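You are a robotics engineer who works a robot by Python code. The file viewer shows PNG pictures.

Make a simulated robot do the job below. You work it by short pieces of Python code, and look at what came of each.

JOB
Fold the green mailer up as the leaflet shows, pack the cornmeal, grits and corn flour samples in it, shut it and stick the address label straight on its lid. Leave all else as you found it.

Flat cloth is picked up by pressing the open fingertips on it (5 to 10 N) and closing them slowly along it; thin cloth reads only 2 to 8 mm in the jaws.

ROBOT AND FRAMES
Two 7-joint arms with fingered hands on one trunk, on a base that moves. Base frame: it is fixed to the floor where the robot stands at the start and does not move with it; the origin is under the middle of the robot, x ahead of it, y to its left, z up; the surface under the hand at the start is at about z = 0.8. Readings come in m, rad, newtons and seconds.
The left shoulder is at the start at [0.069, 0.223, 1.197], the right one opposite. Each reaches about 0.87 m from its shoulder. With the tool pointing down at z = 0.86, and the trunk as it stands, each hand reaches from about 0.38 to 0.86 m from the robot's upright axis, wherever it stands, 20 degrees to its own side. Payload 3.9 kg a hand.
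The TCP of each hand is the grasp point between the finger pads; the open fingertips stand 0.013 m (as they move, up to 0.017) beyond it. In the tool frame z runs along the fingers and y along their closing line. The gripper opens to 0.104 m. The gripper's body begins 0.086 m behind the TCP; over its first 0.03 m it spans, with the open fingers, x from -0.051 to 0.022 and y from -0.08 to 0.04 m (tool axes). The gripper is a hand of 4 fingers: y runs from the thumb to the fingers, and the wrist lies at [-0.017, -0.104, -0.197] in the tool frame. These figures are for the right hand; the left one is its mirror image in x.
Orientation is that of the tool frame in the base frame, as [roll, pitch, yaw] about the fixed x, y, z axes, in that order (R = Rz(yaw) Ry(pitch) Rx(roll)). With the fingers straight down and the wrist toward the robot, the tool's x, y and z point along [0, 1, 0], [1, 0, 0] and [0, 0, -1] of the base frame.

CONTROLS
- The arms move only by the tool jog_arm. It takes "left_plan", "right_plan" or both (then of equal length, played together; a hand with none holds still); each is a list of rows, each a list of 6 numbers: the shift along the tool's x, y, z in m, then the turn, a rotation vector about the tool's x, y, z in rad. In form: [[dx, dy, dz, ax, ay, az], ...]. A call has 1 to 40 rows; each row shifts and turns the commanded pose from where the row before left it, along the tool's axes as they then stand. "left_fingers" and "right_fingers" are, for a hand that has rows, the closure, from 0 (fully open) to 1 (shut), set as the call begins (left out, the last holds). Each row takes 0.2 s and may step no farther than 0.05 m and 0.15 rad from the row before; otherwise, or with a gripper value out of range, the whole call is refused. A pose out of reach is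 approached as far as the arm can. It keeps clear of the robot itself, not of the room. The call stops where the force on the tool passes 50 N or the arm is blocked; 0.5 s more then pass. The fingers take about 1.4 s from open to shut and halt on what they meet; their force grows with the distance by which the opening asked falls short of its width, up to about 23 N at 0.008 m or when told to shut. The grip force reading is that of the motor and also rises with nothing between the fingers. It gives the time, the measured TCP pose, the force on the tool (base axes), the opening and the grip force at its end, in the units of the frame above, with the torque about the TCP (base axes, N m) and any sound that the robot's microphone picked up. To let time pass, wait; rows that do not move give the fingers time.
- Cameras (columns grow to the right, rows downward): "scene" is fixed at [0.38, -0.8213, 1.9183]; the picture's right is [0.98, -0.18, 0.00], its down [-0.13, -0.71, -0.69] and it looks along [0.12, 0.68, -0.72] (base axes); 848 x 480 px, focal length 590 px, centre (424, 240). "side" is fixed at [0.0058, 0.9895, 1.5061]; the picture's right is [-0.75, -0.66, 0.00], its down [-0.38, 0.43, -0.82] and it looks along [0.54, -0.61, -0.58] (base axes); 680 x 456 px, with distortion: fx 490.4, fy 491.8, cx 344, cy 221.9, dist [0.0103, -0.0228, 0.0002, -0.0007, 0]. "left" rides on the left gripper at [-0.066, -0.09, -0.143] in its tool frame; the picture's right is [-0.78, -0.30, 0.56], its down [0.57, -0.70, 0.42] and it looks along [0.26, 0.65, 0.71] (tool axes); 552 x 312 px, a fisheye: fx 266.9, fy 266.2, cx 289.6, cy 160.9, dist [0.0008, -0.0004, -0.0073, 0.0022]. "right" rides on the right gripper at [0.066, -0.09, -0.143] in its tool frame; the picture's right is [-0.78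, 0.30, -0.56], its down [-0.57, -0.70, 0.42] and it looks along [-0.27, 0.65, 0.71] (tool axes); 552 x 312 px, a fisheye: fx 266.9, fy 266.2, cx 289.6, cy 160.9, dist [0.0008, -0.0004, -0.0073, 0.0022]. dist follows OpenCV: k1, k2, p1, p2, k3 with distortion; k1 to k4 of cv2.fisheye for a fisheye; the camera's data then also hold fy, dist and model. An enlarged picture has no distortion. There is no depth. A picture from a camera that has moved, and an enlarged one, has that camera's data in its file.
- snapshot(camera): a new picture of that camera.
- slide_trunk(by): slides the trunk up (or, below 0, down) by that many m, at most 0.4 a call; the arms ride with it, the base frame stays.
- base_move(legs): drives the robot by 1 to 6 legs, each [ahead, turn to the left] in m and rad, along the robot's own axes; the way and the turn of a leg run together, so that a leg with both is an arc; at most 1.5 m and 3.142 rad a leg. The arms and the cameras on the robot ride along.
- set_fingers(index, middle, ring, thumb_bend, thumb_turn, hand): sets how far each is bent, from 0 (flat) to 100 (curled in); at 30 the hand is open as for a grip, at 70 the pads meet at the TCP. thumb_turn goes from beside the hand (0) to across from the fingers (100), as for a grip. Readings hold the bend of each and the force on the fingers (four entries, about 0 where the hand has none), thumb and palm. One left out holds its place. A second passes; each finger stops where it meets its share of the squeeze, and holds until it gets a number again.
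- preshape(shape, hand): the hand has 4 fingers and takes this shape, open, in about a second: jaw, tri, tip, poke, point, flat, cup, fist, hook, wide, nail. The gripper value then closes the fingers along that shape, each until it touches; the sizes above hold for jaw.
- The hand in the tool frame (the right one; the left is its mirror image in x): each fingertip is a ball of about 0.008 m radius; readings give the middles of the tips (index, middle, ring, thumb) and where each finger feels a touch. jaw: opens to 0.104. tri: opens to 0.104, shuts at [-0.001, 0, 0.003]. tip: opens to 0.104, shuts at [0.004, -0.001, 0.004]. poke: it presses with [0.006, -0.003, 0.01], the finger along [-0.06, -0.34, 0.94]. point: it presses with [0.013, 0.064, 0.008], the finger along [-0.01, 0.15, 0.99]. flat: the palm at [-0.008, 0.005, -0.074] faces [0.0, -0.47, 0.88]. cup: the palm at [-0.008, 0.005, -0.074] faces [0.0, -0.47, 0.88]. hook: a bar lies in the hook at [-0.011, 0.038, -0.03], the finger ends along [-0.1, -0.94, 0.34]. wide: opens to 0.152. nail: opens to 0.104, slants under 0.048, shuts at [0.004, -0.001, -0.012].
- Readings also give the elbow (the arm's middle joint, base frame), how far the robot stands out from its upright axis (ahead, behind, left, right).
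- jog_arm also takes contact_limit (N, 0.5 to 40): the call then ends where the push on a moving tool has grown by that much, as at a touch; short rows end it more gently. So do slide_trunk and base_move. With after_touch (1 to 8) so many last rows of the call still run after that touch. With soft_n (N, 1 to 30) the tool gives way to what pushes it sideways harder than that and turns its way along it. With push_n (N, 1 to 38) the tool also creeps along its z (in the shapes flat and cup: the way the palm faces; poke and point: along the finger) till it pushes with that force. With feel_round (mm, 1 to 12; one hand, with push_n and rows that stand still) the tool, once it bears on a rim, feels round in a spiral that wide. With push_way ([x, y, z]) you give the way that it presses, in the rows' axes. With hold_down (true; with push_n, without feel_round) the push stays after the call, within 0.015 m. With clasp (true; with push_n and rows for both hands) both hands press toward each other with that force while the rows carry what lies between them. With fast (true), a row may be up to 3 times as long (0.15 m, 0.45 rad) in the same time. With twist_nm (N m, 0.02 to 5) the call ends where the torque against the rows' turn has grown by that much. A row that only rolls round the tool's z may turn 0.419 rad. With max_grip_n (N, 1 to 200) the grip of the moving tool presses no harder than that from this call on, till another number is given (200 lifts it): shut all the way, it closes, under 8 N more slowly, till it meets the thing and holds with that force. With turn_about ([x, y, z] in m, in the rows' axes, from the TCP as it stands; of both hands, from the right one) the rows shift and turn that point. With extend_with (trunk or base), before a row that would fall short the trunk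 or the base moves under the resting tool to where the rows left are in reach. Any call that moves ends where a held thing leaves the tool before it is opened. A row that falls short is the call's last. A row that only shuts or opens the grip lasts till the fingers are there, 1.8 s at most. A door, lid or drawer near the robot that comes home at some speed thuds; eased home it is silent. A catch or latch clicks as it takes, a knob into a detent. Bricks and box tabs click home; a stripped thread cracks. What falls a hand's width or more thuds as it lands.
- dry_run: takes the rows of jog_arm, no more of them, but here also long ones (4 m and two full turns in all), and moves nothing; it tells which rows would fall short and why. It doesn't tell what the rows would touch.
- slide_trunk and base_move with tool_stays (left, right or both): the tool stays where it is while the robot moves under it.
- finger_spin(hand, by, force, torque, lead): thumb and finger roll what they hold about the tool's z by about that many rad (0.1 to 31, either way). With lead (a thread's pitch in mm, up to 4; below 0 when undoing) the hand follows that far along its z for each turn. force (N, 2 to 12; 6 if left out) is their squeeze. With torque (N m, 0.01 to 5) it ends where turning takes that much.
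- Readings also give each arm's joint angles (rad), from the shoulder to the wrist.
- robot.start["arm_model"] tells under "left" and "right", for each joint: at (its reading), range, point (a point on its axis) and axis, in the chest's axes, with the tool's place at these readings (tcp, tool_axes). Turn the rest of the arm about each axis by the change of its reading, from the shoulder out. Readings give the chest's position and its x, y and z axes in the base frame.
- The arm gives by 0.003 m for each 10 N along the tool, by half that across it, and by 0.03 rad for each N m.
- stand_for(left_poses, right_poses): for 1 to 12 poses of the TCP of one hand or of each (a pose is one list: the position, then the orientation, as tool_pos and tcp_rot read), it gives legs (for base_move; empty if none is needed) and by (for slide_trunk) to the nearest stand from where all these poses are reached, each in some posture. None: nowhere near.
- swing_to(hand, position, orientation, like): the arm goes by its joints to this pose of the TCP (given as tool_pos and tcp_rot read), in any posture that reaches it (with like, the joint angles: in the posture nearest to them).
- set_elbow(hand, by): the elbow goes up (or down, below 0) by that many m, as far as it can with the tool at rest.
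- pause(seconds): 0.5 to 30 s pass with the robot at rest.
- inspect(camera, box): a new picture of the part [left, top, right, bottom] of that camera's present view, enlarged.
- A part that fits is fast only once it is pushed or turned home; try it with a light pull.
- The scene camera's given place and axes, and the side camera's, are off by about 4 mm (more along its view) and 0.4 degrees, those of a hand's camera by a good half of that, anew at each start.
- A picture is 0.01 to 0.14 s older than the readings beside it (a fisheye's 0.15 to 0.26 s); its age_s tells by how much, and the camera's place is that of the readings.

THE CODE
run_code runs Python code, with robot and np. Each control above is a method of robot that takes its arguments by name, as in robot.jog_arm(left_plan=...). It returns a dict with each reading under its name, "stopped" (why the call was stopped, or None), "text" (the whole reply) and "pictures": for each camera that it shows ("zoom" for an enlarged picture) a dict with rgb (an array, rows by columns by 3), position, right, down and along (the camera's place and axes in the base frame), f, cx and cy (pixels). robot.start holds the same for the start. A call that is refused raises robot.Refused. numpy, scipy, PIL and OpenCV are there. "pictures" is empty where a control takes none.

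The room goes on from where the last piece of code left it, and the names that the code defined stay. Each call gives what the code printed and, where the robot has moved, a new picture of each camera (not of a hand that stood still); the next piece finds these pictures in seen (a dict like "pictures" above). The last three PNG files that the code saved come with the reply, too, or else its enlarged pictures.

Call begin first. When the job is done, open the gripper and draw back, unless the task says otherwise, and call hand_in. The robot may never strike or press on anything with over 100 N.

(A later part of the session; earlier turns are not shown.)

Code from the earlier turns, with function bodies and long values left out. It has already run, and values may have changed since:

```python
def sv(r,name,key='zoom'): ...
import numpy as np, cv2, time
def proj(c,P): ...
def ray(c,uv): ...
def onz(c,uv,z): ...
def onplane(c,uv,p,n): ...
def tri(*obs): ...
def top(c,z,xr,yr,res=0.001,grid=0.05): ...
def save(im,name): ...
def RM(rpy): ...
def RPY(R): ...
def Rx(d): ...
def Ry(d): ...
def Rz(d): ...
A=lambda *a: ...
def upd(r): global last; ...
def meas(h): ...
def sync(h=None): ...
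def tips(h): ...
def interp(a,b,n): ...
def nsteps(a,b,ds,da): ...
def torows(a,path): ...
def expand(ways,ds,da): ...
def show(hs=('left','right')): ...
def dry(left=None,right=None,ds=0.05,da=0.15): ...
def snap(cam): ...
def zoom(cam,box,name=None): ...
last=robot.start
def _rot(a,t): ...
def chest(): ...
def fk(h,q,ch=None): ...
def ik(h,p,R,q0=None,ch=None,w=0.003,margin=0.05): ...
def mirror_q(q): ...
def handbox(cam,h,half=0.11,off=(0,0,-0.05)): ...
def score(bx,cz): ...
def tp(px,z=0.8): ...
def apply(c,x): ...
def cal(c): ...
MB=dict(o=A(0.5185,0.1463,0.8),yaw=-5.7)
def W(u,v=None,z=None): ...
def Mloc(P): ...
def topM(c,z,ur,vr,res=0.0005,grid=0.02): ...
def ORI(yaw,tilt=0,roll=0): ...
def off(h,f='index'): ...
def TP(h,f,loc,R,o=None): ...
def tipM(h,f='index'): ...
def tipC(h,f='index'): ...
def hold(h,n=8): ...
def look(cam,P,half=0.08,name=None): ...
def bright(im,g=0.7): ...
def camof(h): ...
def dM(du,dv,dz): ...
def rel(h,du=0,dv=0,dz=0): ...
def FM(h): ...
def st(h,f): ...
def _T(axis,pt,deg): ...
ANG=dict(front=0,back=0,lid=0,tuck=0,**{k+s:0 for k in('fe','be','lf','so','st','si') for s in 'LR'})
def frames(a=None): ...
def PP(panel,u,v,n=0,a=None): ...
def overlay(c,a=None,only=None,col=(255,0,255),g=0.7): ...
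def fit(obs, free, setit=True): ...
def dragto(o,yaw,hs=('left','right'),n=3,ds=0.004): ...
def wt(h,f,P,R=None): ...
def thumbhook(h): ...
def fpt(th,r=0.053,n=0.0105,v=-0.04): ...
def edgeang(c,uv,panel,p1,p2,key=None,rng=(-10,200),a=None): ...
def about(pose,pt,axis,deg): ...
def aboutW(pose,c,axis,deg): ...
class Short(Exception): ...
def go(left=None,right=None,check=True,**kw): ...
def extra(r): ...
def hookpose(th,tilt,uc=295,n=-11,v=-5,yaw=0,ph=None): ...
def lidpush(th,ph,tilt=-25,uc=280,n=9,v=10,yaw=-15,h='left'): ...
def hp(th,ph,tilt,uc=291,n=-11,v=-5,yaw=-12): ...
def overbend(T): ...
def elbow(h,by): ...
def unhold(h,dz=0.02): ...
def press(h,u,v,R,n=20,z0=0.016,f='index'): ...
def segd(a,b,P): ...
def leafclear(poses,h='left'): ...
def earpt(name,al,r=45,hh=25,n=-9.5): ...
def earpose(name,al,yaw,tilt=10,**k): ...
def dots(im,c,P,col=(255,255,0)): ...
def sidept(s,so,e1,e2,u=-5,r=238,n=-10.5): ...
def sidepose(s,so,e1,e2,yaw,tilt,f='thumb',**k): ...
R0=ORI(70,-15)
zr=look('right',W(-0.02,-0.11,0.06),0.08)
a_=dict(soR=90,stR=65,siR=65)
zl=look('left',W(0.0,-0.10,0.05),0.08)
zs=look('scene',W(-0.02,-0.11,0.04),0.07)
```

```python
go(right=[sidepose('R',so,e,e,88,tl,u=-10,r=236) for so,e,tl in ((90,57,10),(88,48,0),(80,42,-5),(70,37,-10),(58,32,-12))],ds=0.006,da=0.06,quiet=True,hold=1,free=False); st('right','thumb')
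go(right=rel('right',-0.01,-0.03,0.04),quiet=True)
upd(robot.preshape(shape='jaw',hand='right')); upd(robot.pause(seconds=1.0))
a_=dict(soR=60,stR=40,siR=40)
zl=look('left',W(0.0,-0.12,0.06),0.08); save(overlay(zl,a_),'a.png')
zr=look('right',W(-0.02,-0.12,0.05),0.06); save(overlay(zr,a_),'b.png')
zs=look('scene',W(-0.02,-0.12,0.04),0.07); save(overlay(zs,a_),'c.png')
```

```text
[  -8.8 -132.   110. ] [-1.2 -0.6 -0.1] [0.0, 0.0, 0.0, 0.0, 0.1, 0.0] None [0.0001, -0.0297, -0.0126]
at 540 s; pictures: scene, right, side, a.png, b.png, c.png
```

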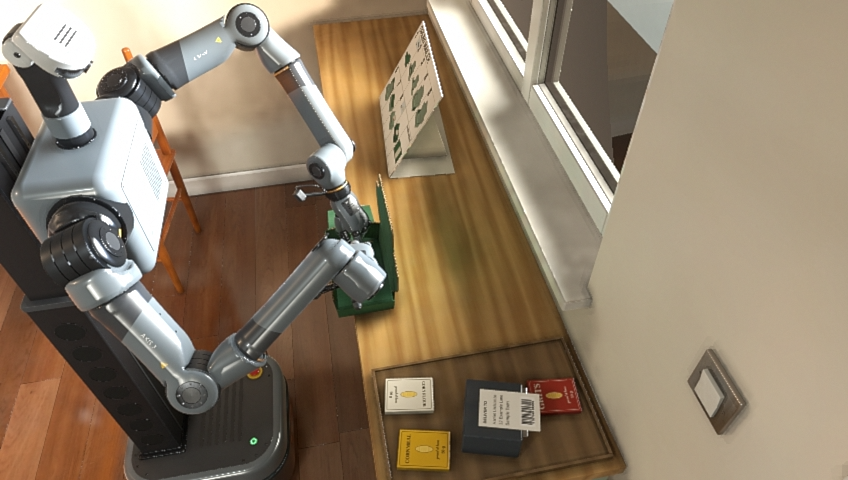

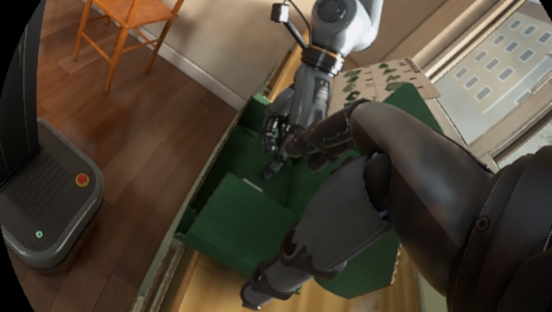

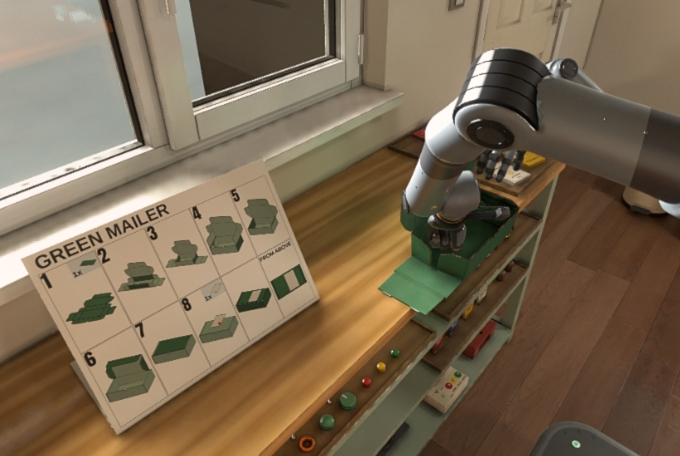

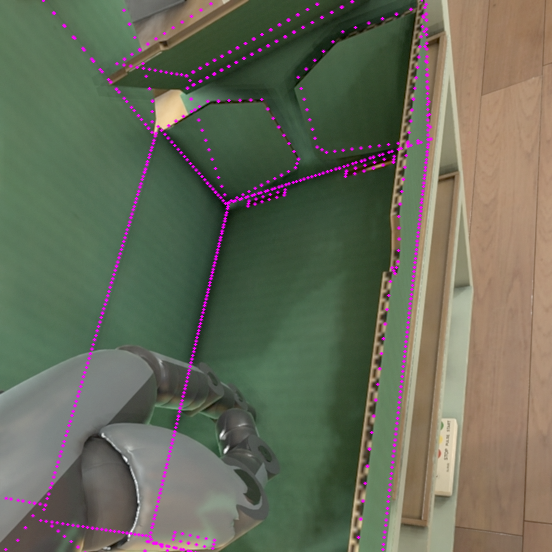

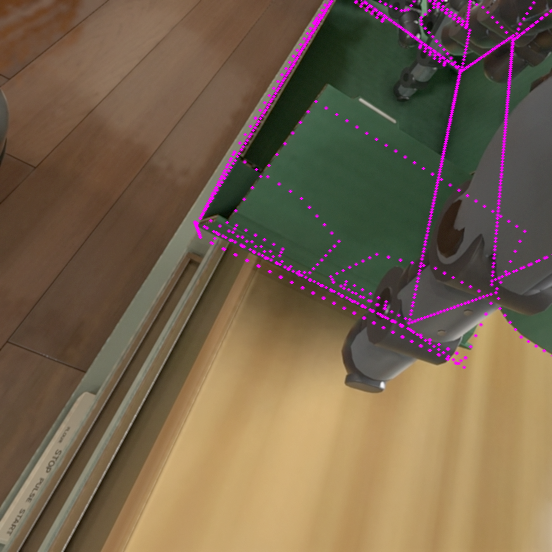

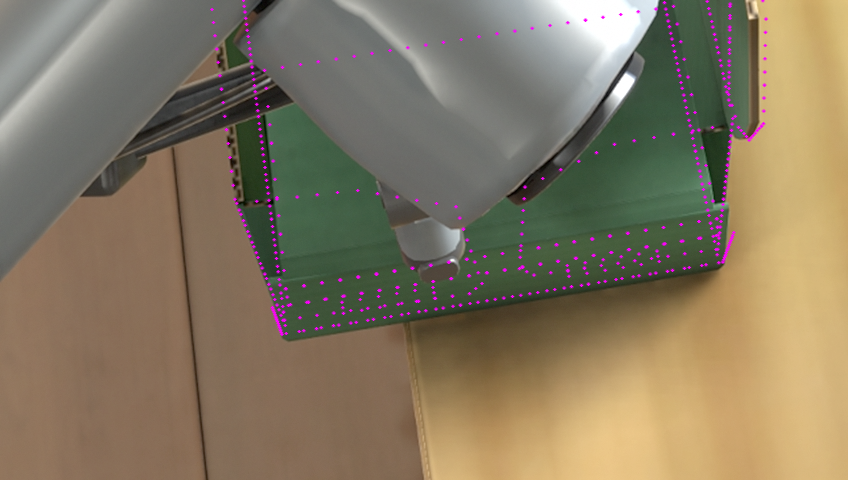

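```python
ANG.update(soR=68,stR=45,siR=40)
fit([(zr,(328,85),'siR',-58,-247),(zs,(728,207),'soR',65.5,-179.5),(zs,(268,279),'soR',-65.5,-179.5),(zl,(110,80),'siR',58,-247),(zr,(229,216),'siR',-61,-185.8)],['soR','stR','siR'])
go(right=(None,None),rf=0.45,hold=5,quiet=True); print(last['right_fingertips'])
def fing(h): return np.array(last[h+'_fingertips'][:3])
def pinchpose(s,so,e1,e2,tilt,n=-8.5,r=232,y=None,u=0):
    h='left' if s=='L' else 'right'
    o=fing(h)[:2].mean(0); o[0]=0.011 if s=='L' else -0.011
    if y is not None: o[1]=y
    return TP(h,'index',sidept(s,so,e1,e2,u=u,r=r,n=n),ORI(-90 if s=='L' else 90,tilt),o=o)
def rep(h):
    T=Mloc(tips(h))*1000; print('mid',np.round(T[1],1),'thumb',np.round(T[3],1),FM(h),last[h+'_finger forces'],last[h+'_finger_gap'],extra(last))
go(right=[pinchpose('R',66,42,42,-15,n=-30),pinchpose('R',66,42,42,-15,n=-13)],ds=0.01); rep('right')
for so,e,tl in ((78,43,-15),(88,45,-15),(90,55,-8),(90,65,0)):
    go(right=pinchpose('R',so,e,e,tl),ds=0.005,da=0.05,quiet=True,hold=1,free=False); print(so,e,end=' '); rep('right')
a_=dict(soR=90,stR=65,siR=65)
zl=look('left',W(0.0,-0.10,0.04),0.08); save(overlay(zl,a_),'a.png')
zs=look('scene',W(-0.02,-0.11,0.04),0.07); save(overlay(zs,a_),'c.png')
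```

```text
fit {'soR': 67.0, 'stR': 36.7, 'siR': 40.0} res mm [1.8 0.5 0.3 0.6 1. ]
[[0.0098, 0.0359, 0.0041], [-0.0111, 0.0369, 0.0032], [-0.033, 0.0372, -0.0003], [-0.0014, -0.037, 0.0032]]
  right p [ 0.3877 -0.0087  0.8943] err mm [ 1.   0.3 -0.1] 0.1deg F [0.0, -0.8, -0.1] ff [0.4, 0.0, 0.1, 0.0, 0.1, 0.0] gap 0.0569
mid [   1.1 -105.4  100.8] thumb [  -8.6 -176.8   81.6] [-0.  -0.8 -0.1] [0.4, 0.0, 0.1, 0.0, 0.1, 0.0] 0.0569 
78 43 mid [  0.8 -82.   90.7] thumb [  -8.9 -153.3   71.5] [-0.  -1.   0.3] [0.6, 0.0, 0.1, 0.1, 0.0, 0.0] 0.0568 
88 45 mid [ -0.7 -67.6  81.3] thumb [ -10.3 -139.    62.6] [-0.2  0.   0.4] [0.1, 0.5, 0.0, 0.1, 0.1, 0.0] 0.057 
90 55 mid [  1.2 -64.1  63.6] thumb [  -8.3 -137.2   53.4] [0.1 1.7 1.2] [0.0, 0.8, 0.1, 0.0, 0.0, 0.0] 0.0571 
90 65 mid [  1.1 -68.5  46.6] thumb [  -9.3 -142.4   46.3] [-0.7  1.6  1.1] [0.2, 1.5, 0.0, 0.0, 0.1, 0.1] 0.0567
at 551 s; pictures: scene, right, left, side, a.png, c.png
```

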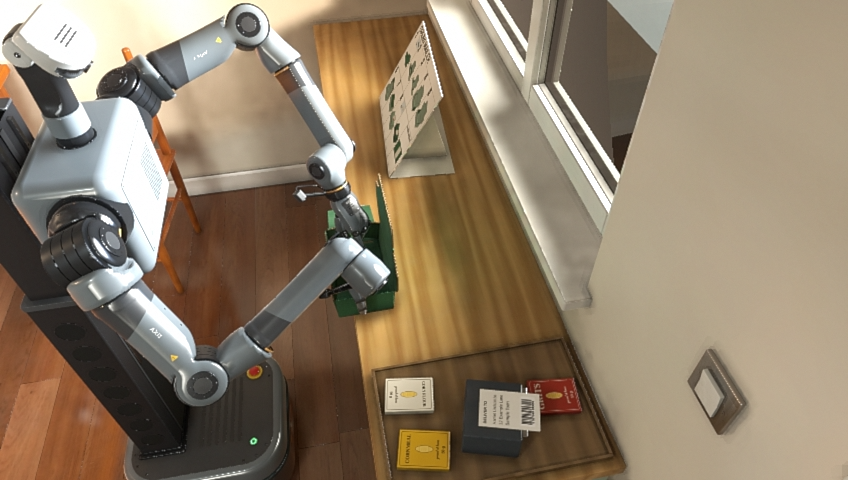

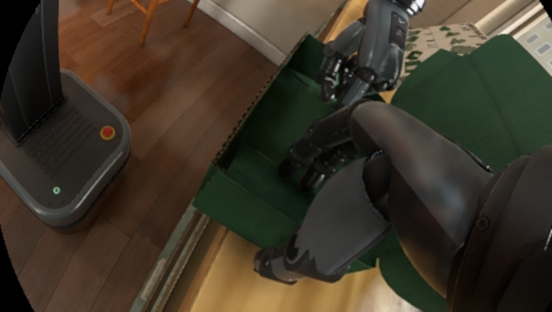

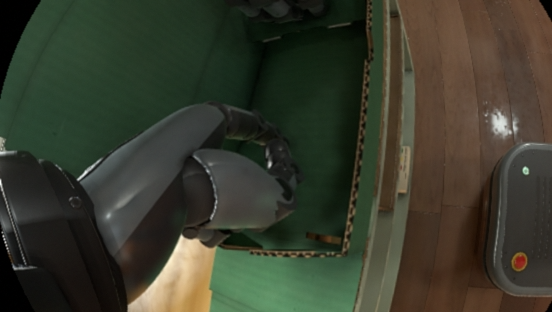

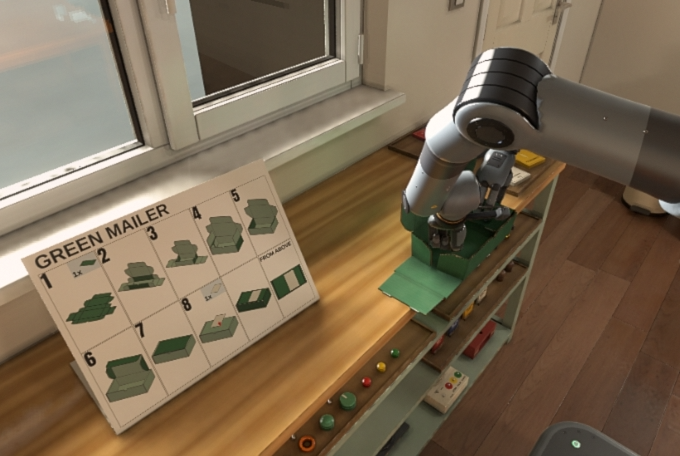

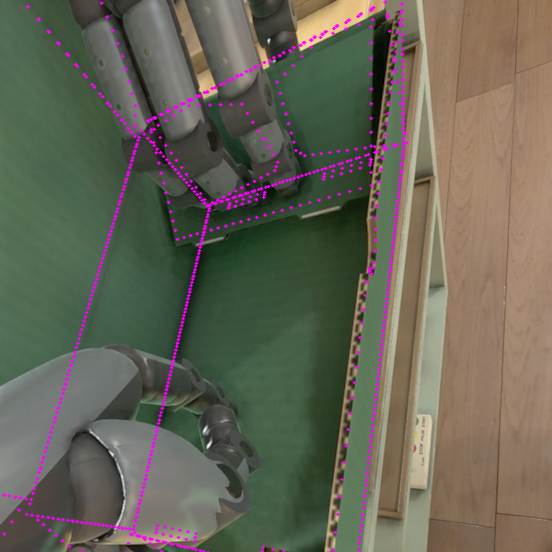

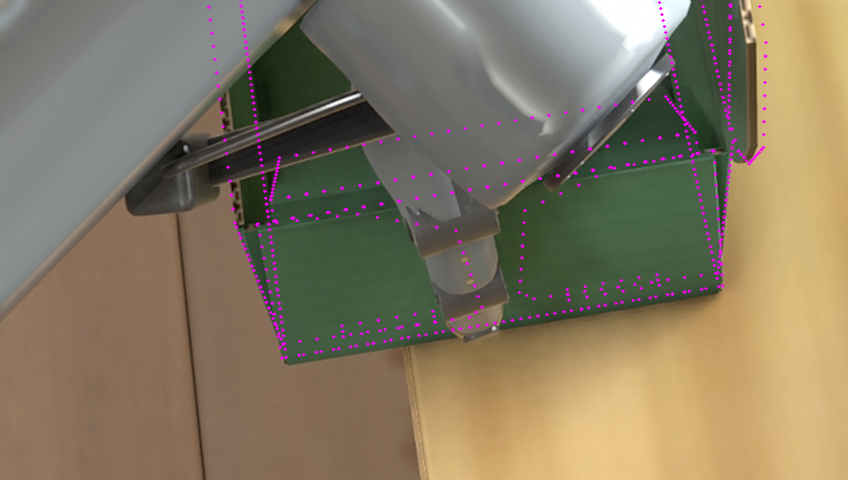

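```python
def squeeze_steps(s,steps):
    h='left' if s=='L' else 'right'; g=1 if s=='L' else -1
    for c,z,tl in steps:
        y=0.06-0.052*c
        R=ORI(-90*g,tl); o=A(0,-y,0.003)   # thumb point
        go(**{h:(W(A(-0.011,g*0.1248,z))-R@o,R)},ds=0.003,da=0.04,quiet=True,free=False)
        if extra(last): print('   ',extra(last))
        go(**{h:(None,None)},**{h[0]+'f':c},hold=2,quiet=True,free=False,check=False); print(c,end=' '); rep(h)
go(right=(None,None),rf=0.58,hold=2,quiet=True,free=False); rep('right')
squeeze_steps('R',[(0.65,0.039,0),(0.72,0.032,2),(0.79,0.028,4)])
a_=dict(soR=90,stR=80,siR=80)
zl=look('left',W(0.0,-0.10,0.03),0.08); save(bright(zl['rgb']),'a.png')
zs=look('scene',W(-0.02,-0.11,0.04),0.07); save(overlay(zs,a_),'c.png')
```

```text
mid [  0.1 -74.2  44.8] thumb [ -10.5 -134.3   47.2] [-0.3  1.2  1. ] [0.1, 1.7, 0.1, 0.1, 0.0, 0.0] 0.0419 
0.65 mid [ -0.1 -75.2  40.2] thumb [ -10.2 -124.2   39.7] [ 0.2 -4.4 -0.5] [1.7, 0.3, 0.4, 0.0, 6.4, 0.1] 0.0343 
0.72 mid [  0.8 -81.8  29.9] thumb [ -10.2 -123.6   31.9] [ 0.8 -3.8 -0.6] [1.1, 0.7, 0.0, 0.1, 6.1, 0.1] 0.0277 
0.79 mid [  0.3 -87.9  25.1] thumb [ -10.8 -124.3   28.9] [ 0.1 -3.7  2.4] [2.2, 0.8, 0.5, 0.1, 6.8, 0.0] 0.0229
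at 560 s; pictures: scene, right, left, side, a.png, c.png
```

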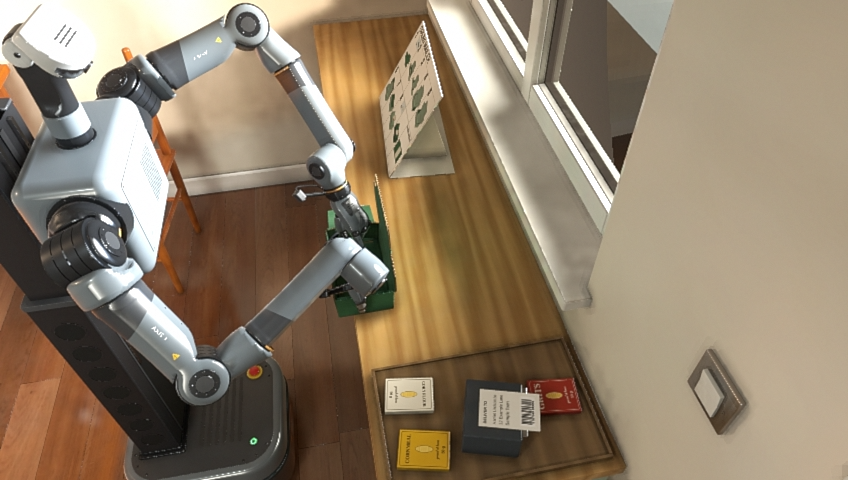

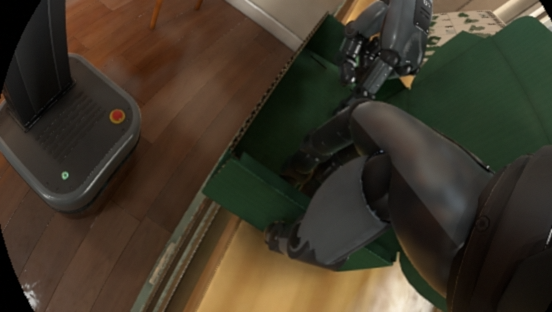

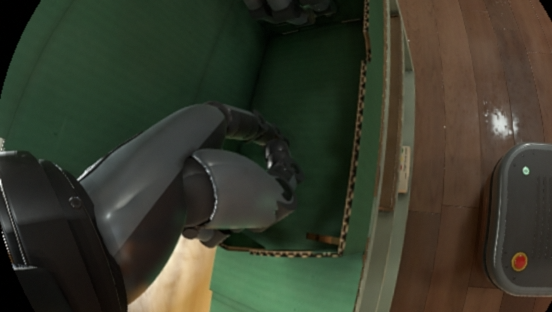

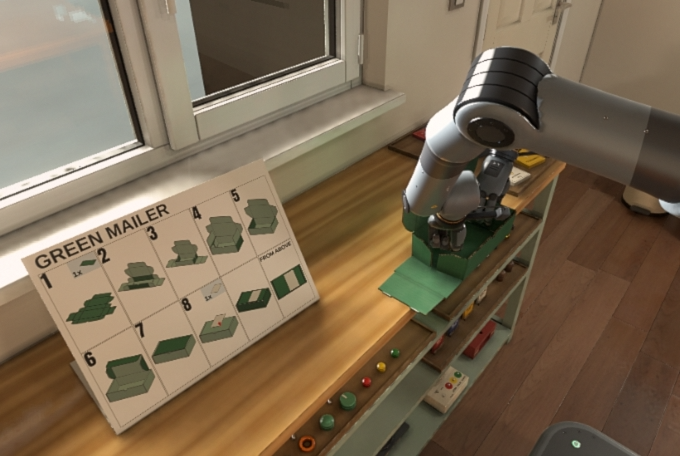

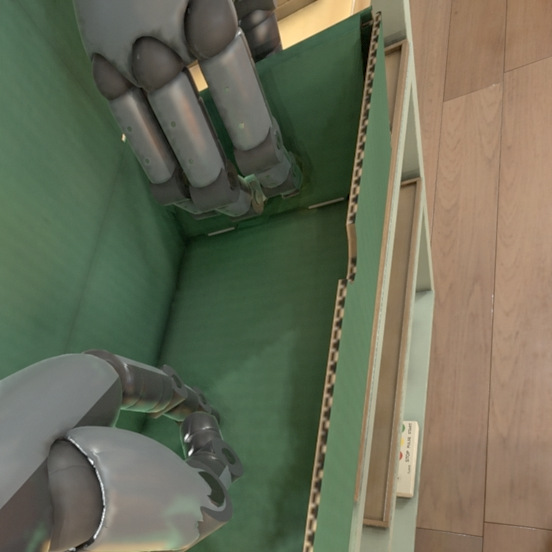

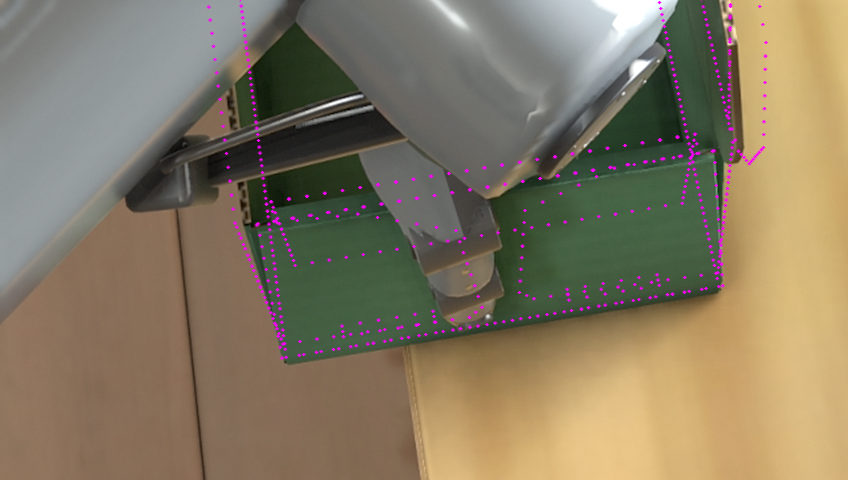

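```python
squeeze_steps('R',[(0.85,0.025,5),(0.90,0.023,5),(0.95,0.022,5)])
print(last['text'][-900:])
zl=look('left',W(0.0,-0.10,0.02),0.07); save(bright(zl['rgb']),'a.png')
```

```text
0.85 mid [ -0.5 -91.9  23.3] thumb [ -12.2 -125.9   27.4] [-1.6 -1.6  3.8] [7.5, 4.3, 2.1, 0.0, 15.5, 0.1] 0.0207 
0.9 mid [ -0.7 -97.4  23.5] thumb [ -10.3 -123.6   27.5] [-0.9 -2.7  5.8] [8.1, 5.2, 2.4, 0.1, 17.6, 0.0] 0.0191 
0.95 mid [   1.2 -102.5   23.3] thumb [  -9.2 -122.5   26.1] [-1.2 -4.1  5.9] [8.7, 3.5, 1.4, 0.1, 17.0, 0.0] 0.0127 
03, -3.29, 6.2]
right_wrist_torque: [0.02, 0.05, -0.01]
right_finger_gap: 0.0127
right_finger_force: 22.4
right_shape: jaw
right_bend: [69.0, 68.0, 68.0, 67.0, 100.0]
right_finger forces: [8.7, 3.5, 1.4, 0.1, 17.0, 0.0]
right_fingertips: [[0.0081, 0.011, 0.0031], [-0.0112, 0.0118, 0.0021], [-0.0306, 0.0115, -0.0015], [-0.0007, -0.0084, 0.001]]
right_touch: [[0.008, 0.0066, 0.0032], [-0.0113, 0.0062, 0.0027], [-0.031, 0.0064, -0.0008], [0.0002, -0.0032, 0.0018]]
right_joint angles: [0.375, 0.483, -0.384, 1.789, 1.087, -1.58, -0.925]
right_elbow: [0.0843, -0.194, 0.9654]
right joints allow a turn about the tool's z of: [2.269, -2.618]
trunk travel left (down, up): [-0.652, 0.288]
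robot x, y, heading: [-0.1213, 0.1442, -0.003]
stands out: [0.577, 0.242, 0.403, 0.415]
chest position: [-0.1261, 0.144, 1.1994]
chest axes: [[1.0, -0.0019, 0.0024], [0.0019, 1.0, 0.0008], [-0.0024, -0.0008, 1.0]]
at 567 s; pictures: scene, right, left, side, a.png
```

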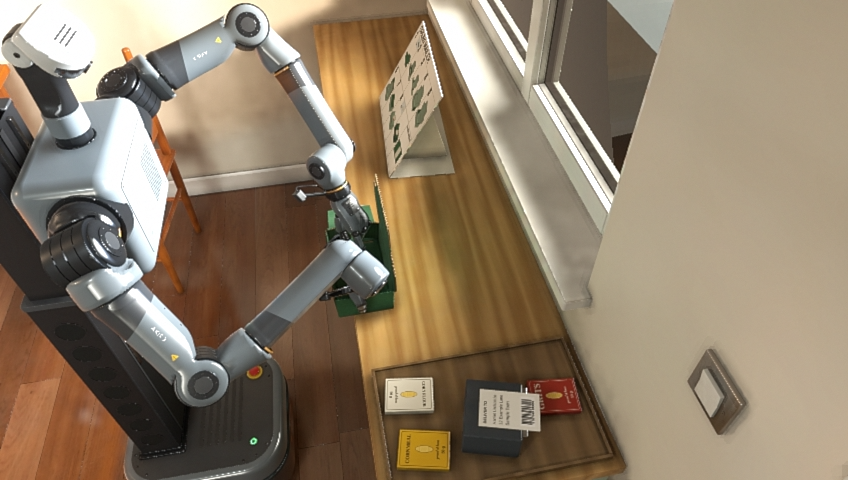

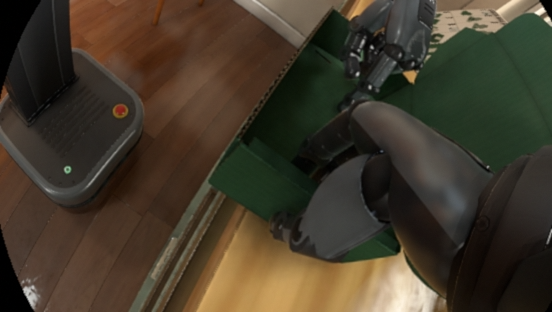

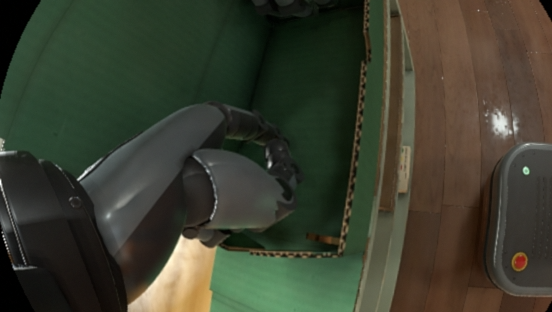

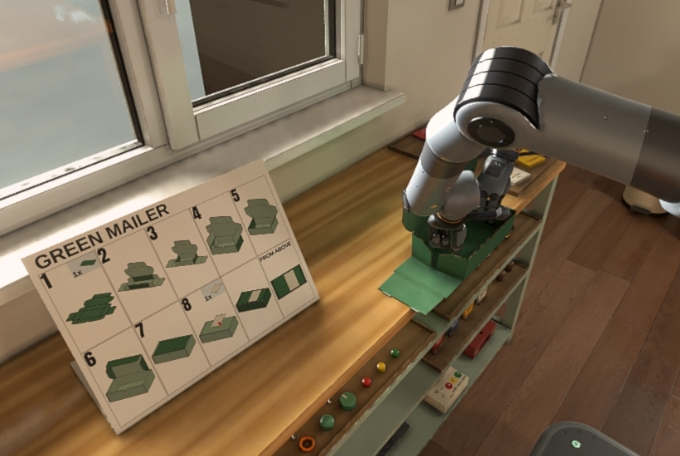

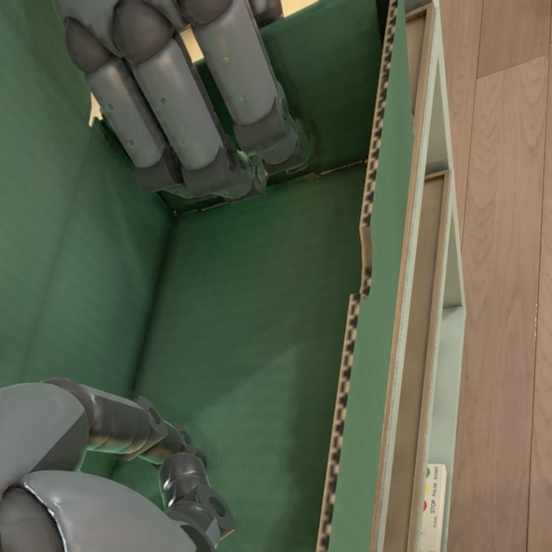

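```python
go(right=(None,None),rf=1.0,hold=3,quiet=True,free=False,check=False); rep('right'); print([l for l in last['text'].split('\n') if l.split(':')[0] not in robot.start])
go(right=rel('right',0,-0.002,0.001),quiet=True,free=False)
for c in (0.85,0.7):
    go(right=(None,None),rf=c,hold=3,quiet=True,free=False,check=False); rep('right')
zl=look('left',W(0.0,-0.10,0.02),0.07); save(bright(zl['rgb']),'a.png')
```

```text
mid [   1.2 -102.4   23.4] thumb [  -9.2 -122.4   26.2] [-1.1 -4.1  6.8] [8.6, 3.4, 1.4, 0.0, 17.2, 0.0] 0.0125 
['left_mean force: [1.86, -1.76, 19.42]', 'left_still pressing with: 20', 'left_touch: [[-0.0158, 0.0692, 0.0058], -, -, -]', 'right_mean force: [-0.38, -3.64, 5.99]', 'right_touch: [[0.0077, 0.0061, 0.0032], [-0.0105, 0.0059, 0.0024], [-0.0313, 0.0058, -0.0004], [0.0003, -0.0034, 0.0013]]', "right joints allow a turn about the tool's z of: [2.269, -2.618]"]
mid [   1.9 -101.3   23. ] thumb [  -9.7 -125.1   27.3] [0.8 0.6 0.2] [0.4, 0.3, 0.3, 0.1, 0.6, 0.1] 0.0157 heard: click, click
mid [  1.5 -93.2  20.6] thumb [ -10.  -140.5   27.1] [ 0.5 -0.2 -0.1] [0.0, 0.1, 0.1, 0.0, 0.1, 0.0] 0.031
at 573 s; pictures: scene, right, left, side, a.png
```

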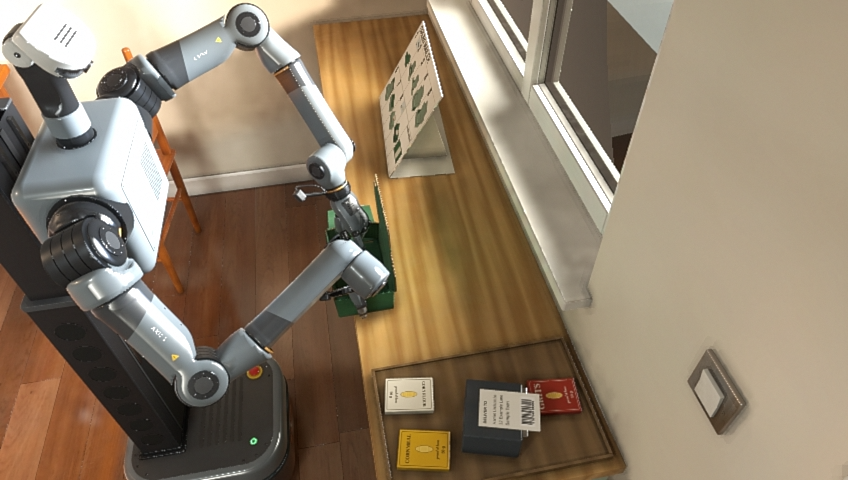

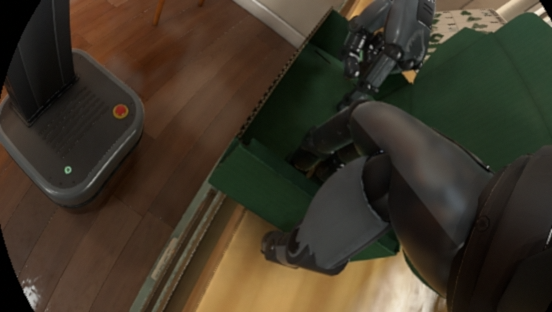

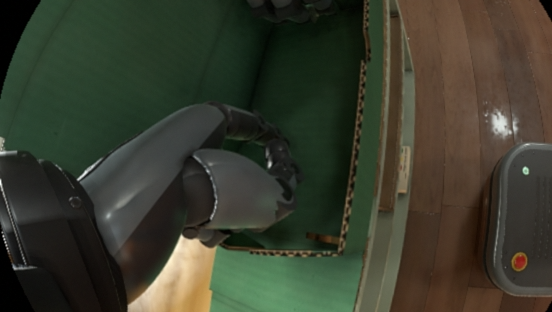

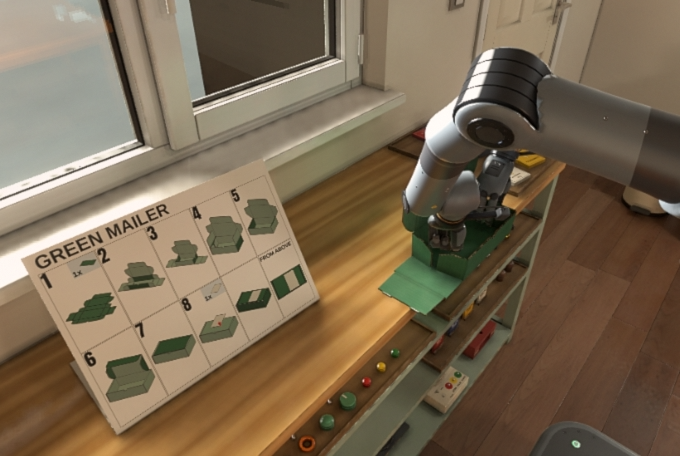

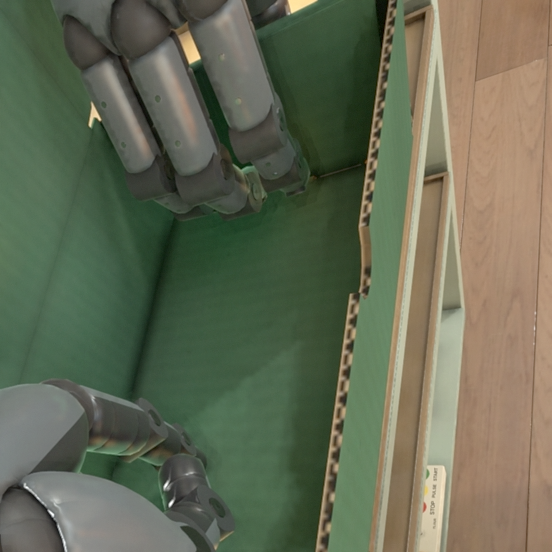

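```python
ANG.update(soR=90,stR=90,siR=90,feR=90,beR=90,front=87,back=87)
go(right=rel('right',0,0,0.085),quiet=True,ds=0.015)
go(right=(W(-0.04,-0.2,0.15),ORI(55,5)),quiet=True)
upd(robot.preshape(shape='point',hand='right'))
unhold('left',0.03)
go(left=[rel('left',-0.01,0,0.07),(W(-0.06,0.27,0.13),ORI(-70,-10))],quiet=True)
thumbhook('left')
zs=look('scene',W(0.02,0.0,0.06),0.2); save(overlay(zs),'a.png')
zl=look('left',W(0.0,0.15,0.02),0.11); save(overlay(zl),'b.png')
zr=look('right',W(0.0,0.0,0.02),0.13); save(overlay(zr),'c.png')
```

```text
left [[-0.0068, -0.0089, -0.0432], [0.011, -0.0065, -0.0562], [0.0299, -0.0104, -0.0618], [-0.0012, -0.0296, -0.0128]]
at 588 s; pictures: scene, right, left, side, a.png, b.png, c.png
```

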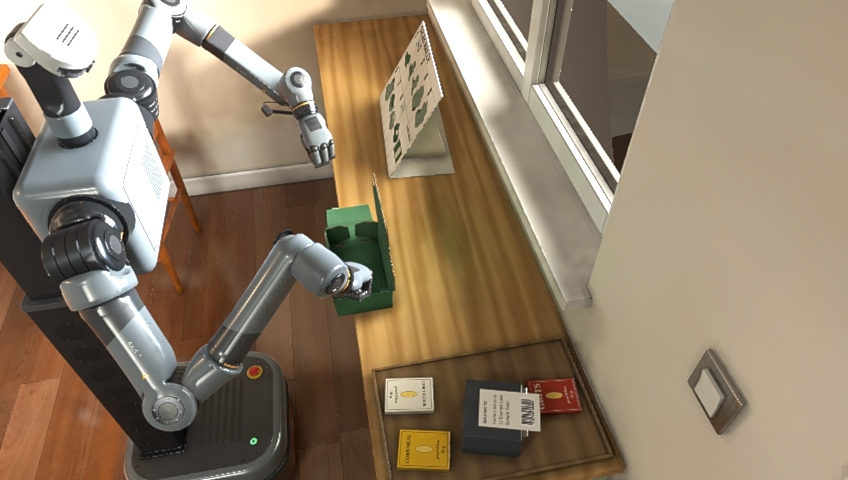

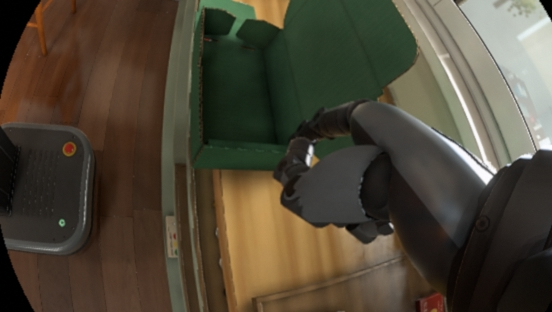

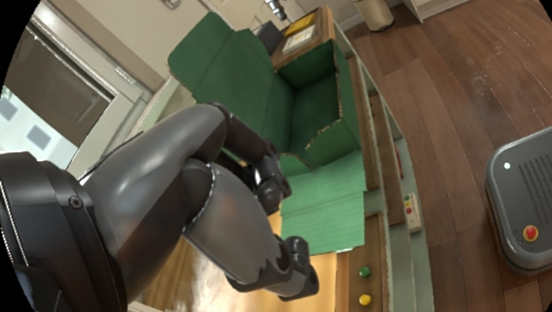

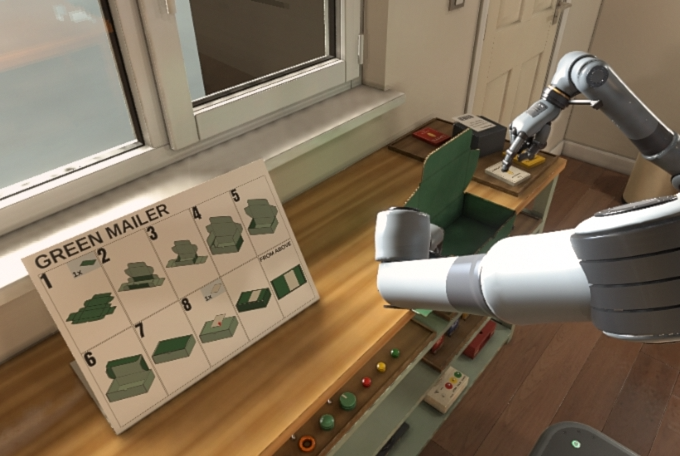

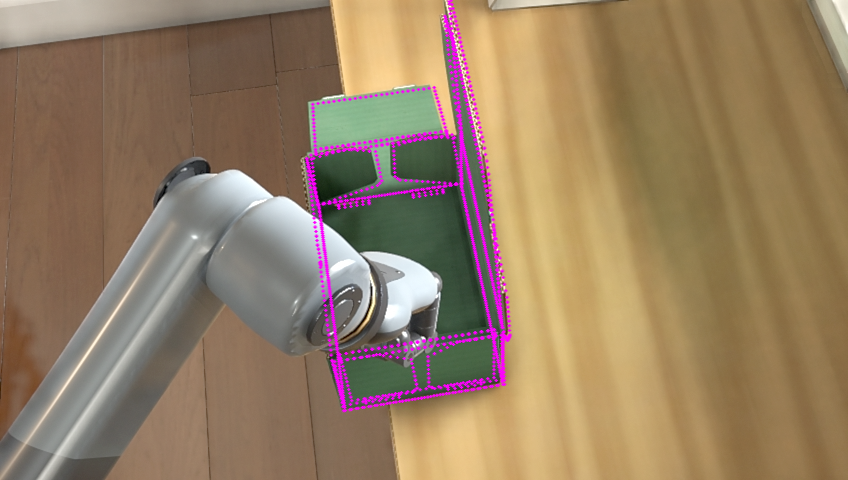

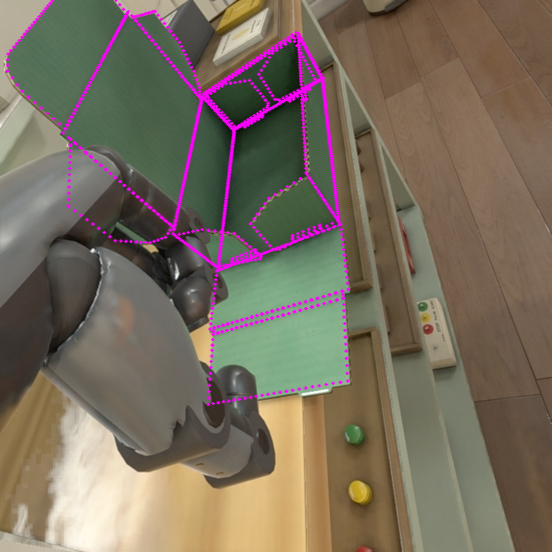

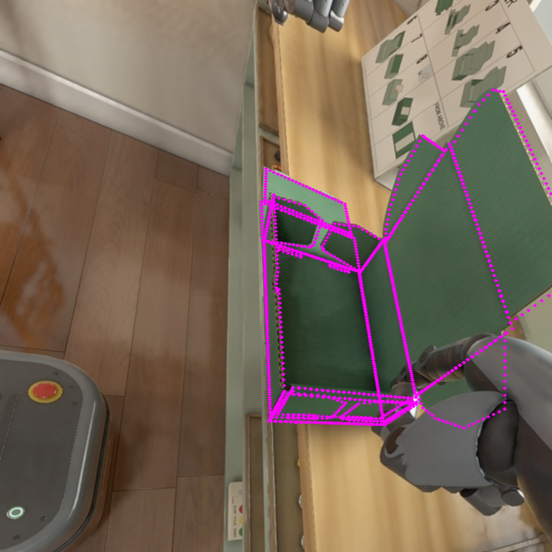

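```python
MB['o']=A(0.3945,0.1337,0.8); MB['yaw']=1.2
RR=ORI(52,18)
go(right=[TP('right','index',(0.005,-0.06,0.11),RR),TP('right','index',(0.014,-0.025,0.07),RR)],quiet=True)
press('right',0.014,-0.025,RR,20)
L0=ORI(-70,-15)
go(left=TP('left','thumb',(-0.075,0.265,0.05),L0),quiet=True); print(last['left_fingertips'],'edge u',Mloc(A(0.365,0.38,0.8))[0])
go(left=[TP('left','thumb',(-0.075,0.265,-0.011),L0),TP('left','thumb',(-0.046,0.237,-0.011),L0)],ds=0.008); st('left','thumb')
for so,e,u,yw in ((4,2,-46,70),(10,4,-45,72),(18,7,-30,80),(28,10,-10,86),(42,11,-10,88),(55,11,-10,88)):
    go(left=sidepose('L',so,e,e,yw,-15,u=u),ds=0.005,quiet=True,hold=1,free=False); print(so,end=' '); st('left','thumb')
a_=dict(soL=55,stL=11,siL=11)
zs=look('scene',W(0.0,0.1,0.06),0.13); save(overlay(zs,a_),'a.png')
zr=look('right',W(0.0,0.13,0.06),0.1); save(overlay(zr,a_),'b.png')
```

```text
[ 14.6 -24.9  11. ] [-3.8 -3.7 19.5] [19.8, 0.0, 0.0, 0.0, 0.1, 0.1] [[0.0128, 0.0673, 0.0055], None, None, None] [0.0122, 0.0607, -0.0004] 
[[-0.0082, -0.0053, -0.0568], [0.011, -0.0065, -0.0562], [0.0299, -0.0104, -0.0618], [-0.0012, -0.0296, -0.0128]] edge u -0.02433541214523715
  left p [0.3557 0.3411 0.7837] err mm [-0.5  0.7 -0.6] 0.2deg F [-0.4, 1.2, 0.3] ff [0.0, 0.0, 0.0, 0.0, 1.4, 0.0] gap 0.0357
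[-46.6 237.7 -11.6] [-0.4  1.2  0.3] [0.0, 0.0, 0.0, 0.0, 1.4, 0.0] [None, None, None, [-0.0019, -0.0401, -0.0296]] [-0.0012, -0.0296, -0.0128] 
4 [-46.1 238.5   1.5] [ 0.1  0.7 -0.5] [0.0, 0.0, 0.0, 0.0, 0.9, 0.0] [None, None, None, [-0.0027, -0.0399, -0.0256]] [-0.0012, -0.0296, -0.0128] 
10 [-44.9 236.7  19.3] [-0.  -1.  -0.8] [0.1, 0.1, 0.1, 0.0, 0.7, 0.0] [None, None, None, [-0.001, -0.0264, -0.0202]] [-0.0012, -0.0296, -0.0128] 
18 [-30.  230.3  40.9] [-1.4  0.2 -1.3] [0.0, 0.0, 0.0, 0.1, 1.0, 0.0] [None, None, None, [-0.0015, -0.0252, -0.018]] [-0.0012, -0.0296, -0.0128] 
28 [ -8.4 220.1  65.7] [ 0.   0.1 -1.9] [0.0, 0.0, 0.0, 0.1, 1.2, 0.0] [None, None, None, [-0.001, -0.0239, -0.0163]] [-0.0005, -0.0307, -0.013] 
42 [-10.4 199.   91.5] [-1.2  0.6 -1. ] [0.0, 0.0, 0.1, 0.1, 1.0, 0.0] [None, None, None, [-0.0009, -0.0226, -0.0138]] [-0.0005, -0.0307, -0.013] 
55 [-10.1 176.3 107.7] [ 0.   2.1 -0.3] [0.0, 0.0, 0.0, 0.0, 0.9, 0.0] [None, None, None, [-0.0007, -0.0231, -0.0127]] [-0.0005, -0.0307, -0.013]
at 612 s; pictures: scene, right, left, side, a.png, b.png
```

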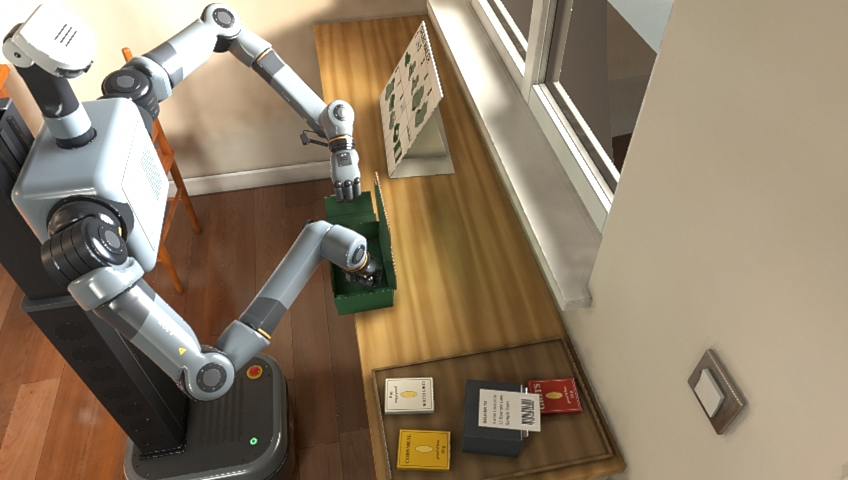

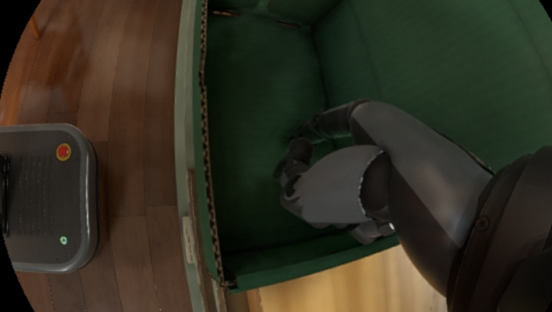

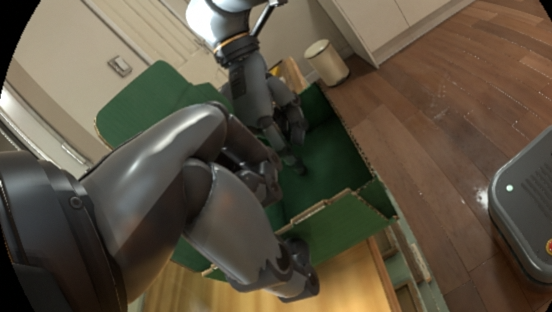

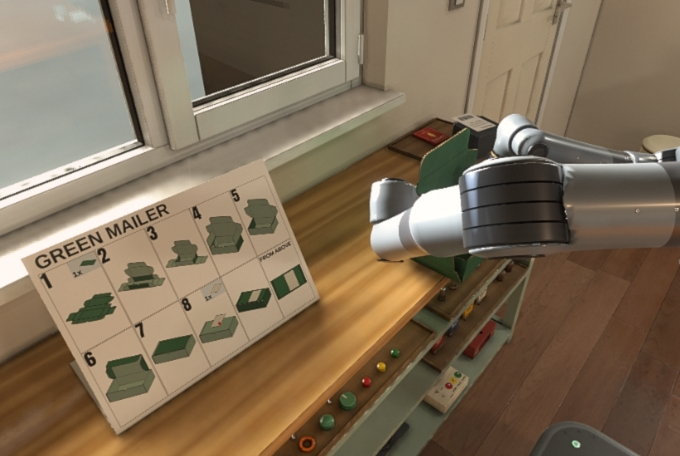

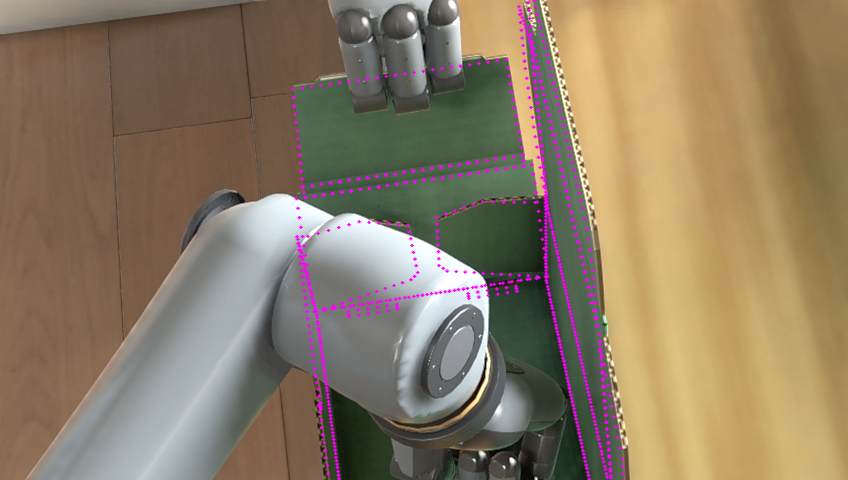

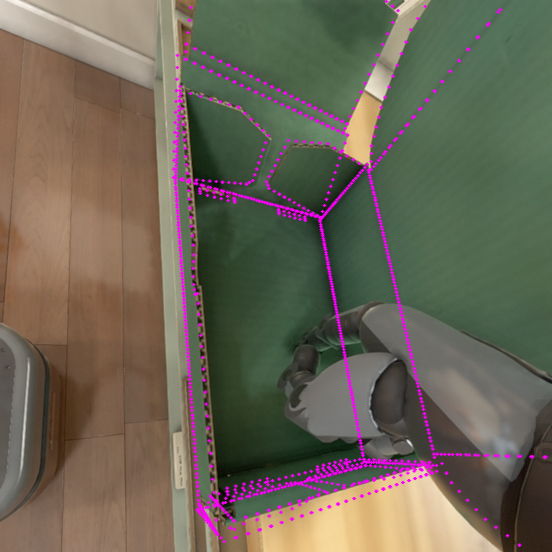

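```python
MB['o']=A(0.395,0.135,0.8)
for so,e,tl in ((68,11,-15),(80,11,-15),(89,12,-15),(90,20,-15),(90,30,-15),(90,40,-10),(90,49,-4),(90,57,2)):
    go(left=sidepose('L',so,e,e,88,tl,u=-10,r=236),ds=0.005,da=0.05,quiet=True,hold=1,free=False); print(so,e,end=' '); st('left','thumb')
a_=dict(soL=90,stL=57,siL=57)
zr=look('right',W(0.0,0.09,0.05),0.09); save(overlay(zr,a_),'a.png')
go(left=[sidepose('L',so,e,e,88,tl,u=-10,r=236) for so,e,tl in ((88,48,-4),(80,41,-8),(70,35,-12),(58,30,-12))],ds=0.006,da=0.06,quiet=True,hold=1,free=False); st('left','thumb')
go(left=rel('left',-0.01,0.03,0.04),quiet=True)
upd(robot.preshape(shape='jaw',hand='left')); upd(robot.pause(seconds=1.0))
go(left=(None,None),lf=0.45,hold=5,quiet=True); print(last['left_fingertips'])
a_=dict(soL=67,stL=33,siL=35)
zs=look('scene',W(0.0,0.1,0.06),0.11); save(overlay(zs,a_),'b.png')
zl=look('left',W(-0.01,0.12,0.06),0.07); save(overlay(zl,a_),'c.png')
```

```text
68 11 [-11.  149.6 116.3] [0.3 0.4 0.1] [0.0, 0.1, 0.0, 0.0, 0.8, 0.0] [None, None, None, [0.0017, -0.0227, -0.008]] [-0.0005, -0.0307, -0.013] 
80 11 [-10.  125.2 121.9] [-0.9  0.9  1.2] [0.0, 0.1, 0.1, 0.0, 0.8, 0.0] [None, None, None, [0.004, -0.0242, -0.0046]] [-0.0005, -0.0307, -0.013] 
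89 12 [ -9.5 106.2 120.2] [ 0.2  1.3 -0.5] [0.1, 0.1, 0.0, 0.0, 1.5, 0.0] [None, None, None, [0.0039, -0.0242, -0.0047]] [-0.0005, -0.0307, -0.013] 
90 20 [-10.9  88.7 114.1] [0.2 2.2 1.5] [0.1, 0.0, 0.0, 0.1, 2.1, 0.1] [None, None, None, [-0.0058, -0.0254, -0.004]] [-0.0005, -0.0307, -0.013] 
90 30 [-10.1  74.1 104.1] [-0.9  1.3  0.8] [0.0, 0.0, 0.0, 0.0, 1.4, 0.1] [None, None, None, [-0.0057, -0.0258, -0.004]] [-0.0005, -0.0307, -0.013] 
90 40 [-10.5  63.1  89.6] [0.9 0.8 1.9] [0.0, 0.1, 0.0, 0.0, 1.6, 0.1] [None, None, None, [-0.0061, -0.025, -0.0051]] [-0.0011, -0.0298, -0.0132] 
90 49 [-9.6 61.1 73.9] [-0.4  0.1  2. ] [0.0, 0.0, 0.0, 0.0, 1.6, 0.0] [None, None, None, [-0.0045, -0.0313, -0.0051]] [-0.0011, -0.0298, -0.0132] 
90 57 [-9.3 58.1 57.5] [-0.1 -0.4  2. ] [0.0, 0.1, 0.0, 0.0, 2.0, 0.1] [None, None, None, [0.0015, -0.0534, -0.0097]] [-0.0011, -0.0298, -0.0132] 
[-10.9 135.4 111. ] [ 0.3 -1.  -0.1] [0.0, 0.0, 0.0, 0.0, 0.0, 0.1] None [-0.0011, -0.0298, -0.0132] 
[[-0.0114, 0.0367, 0.0043], [0.0103, 0.0367, 0.0038], [0.033, 0.036, 0.0014], [-0.0002, -0.0375, 0.0031]]
at 633 s; pictures: scene, right, left, side, a.png, b.png, c.png
```

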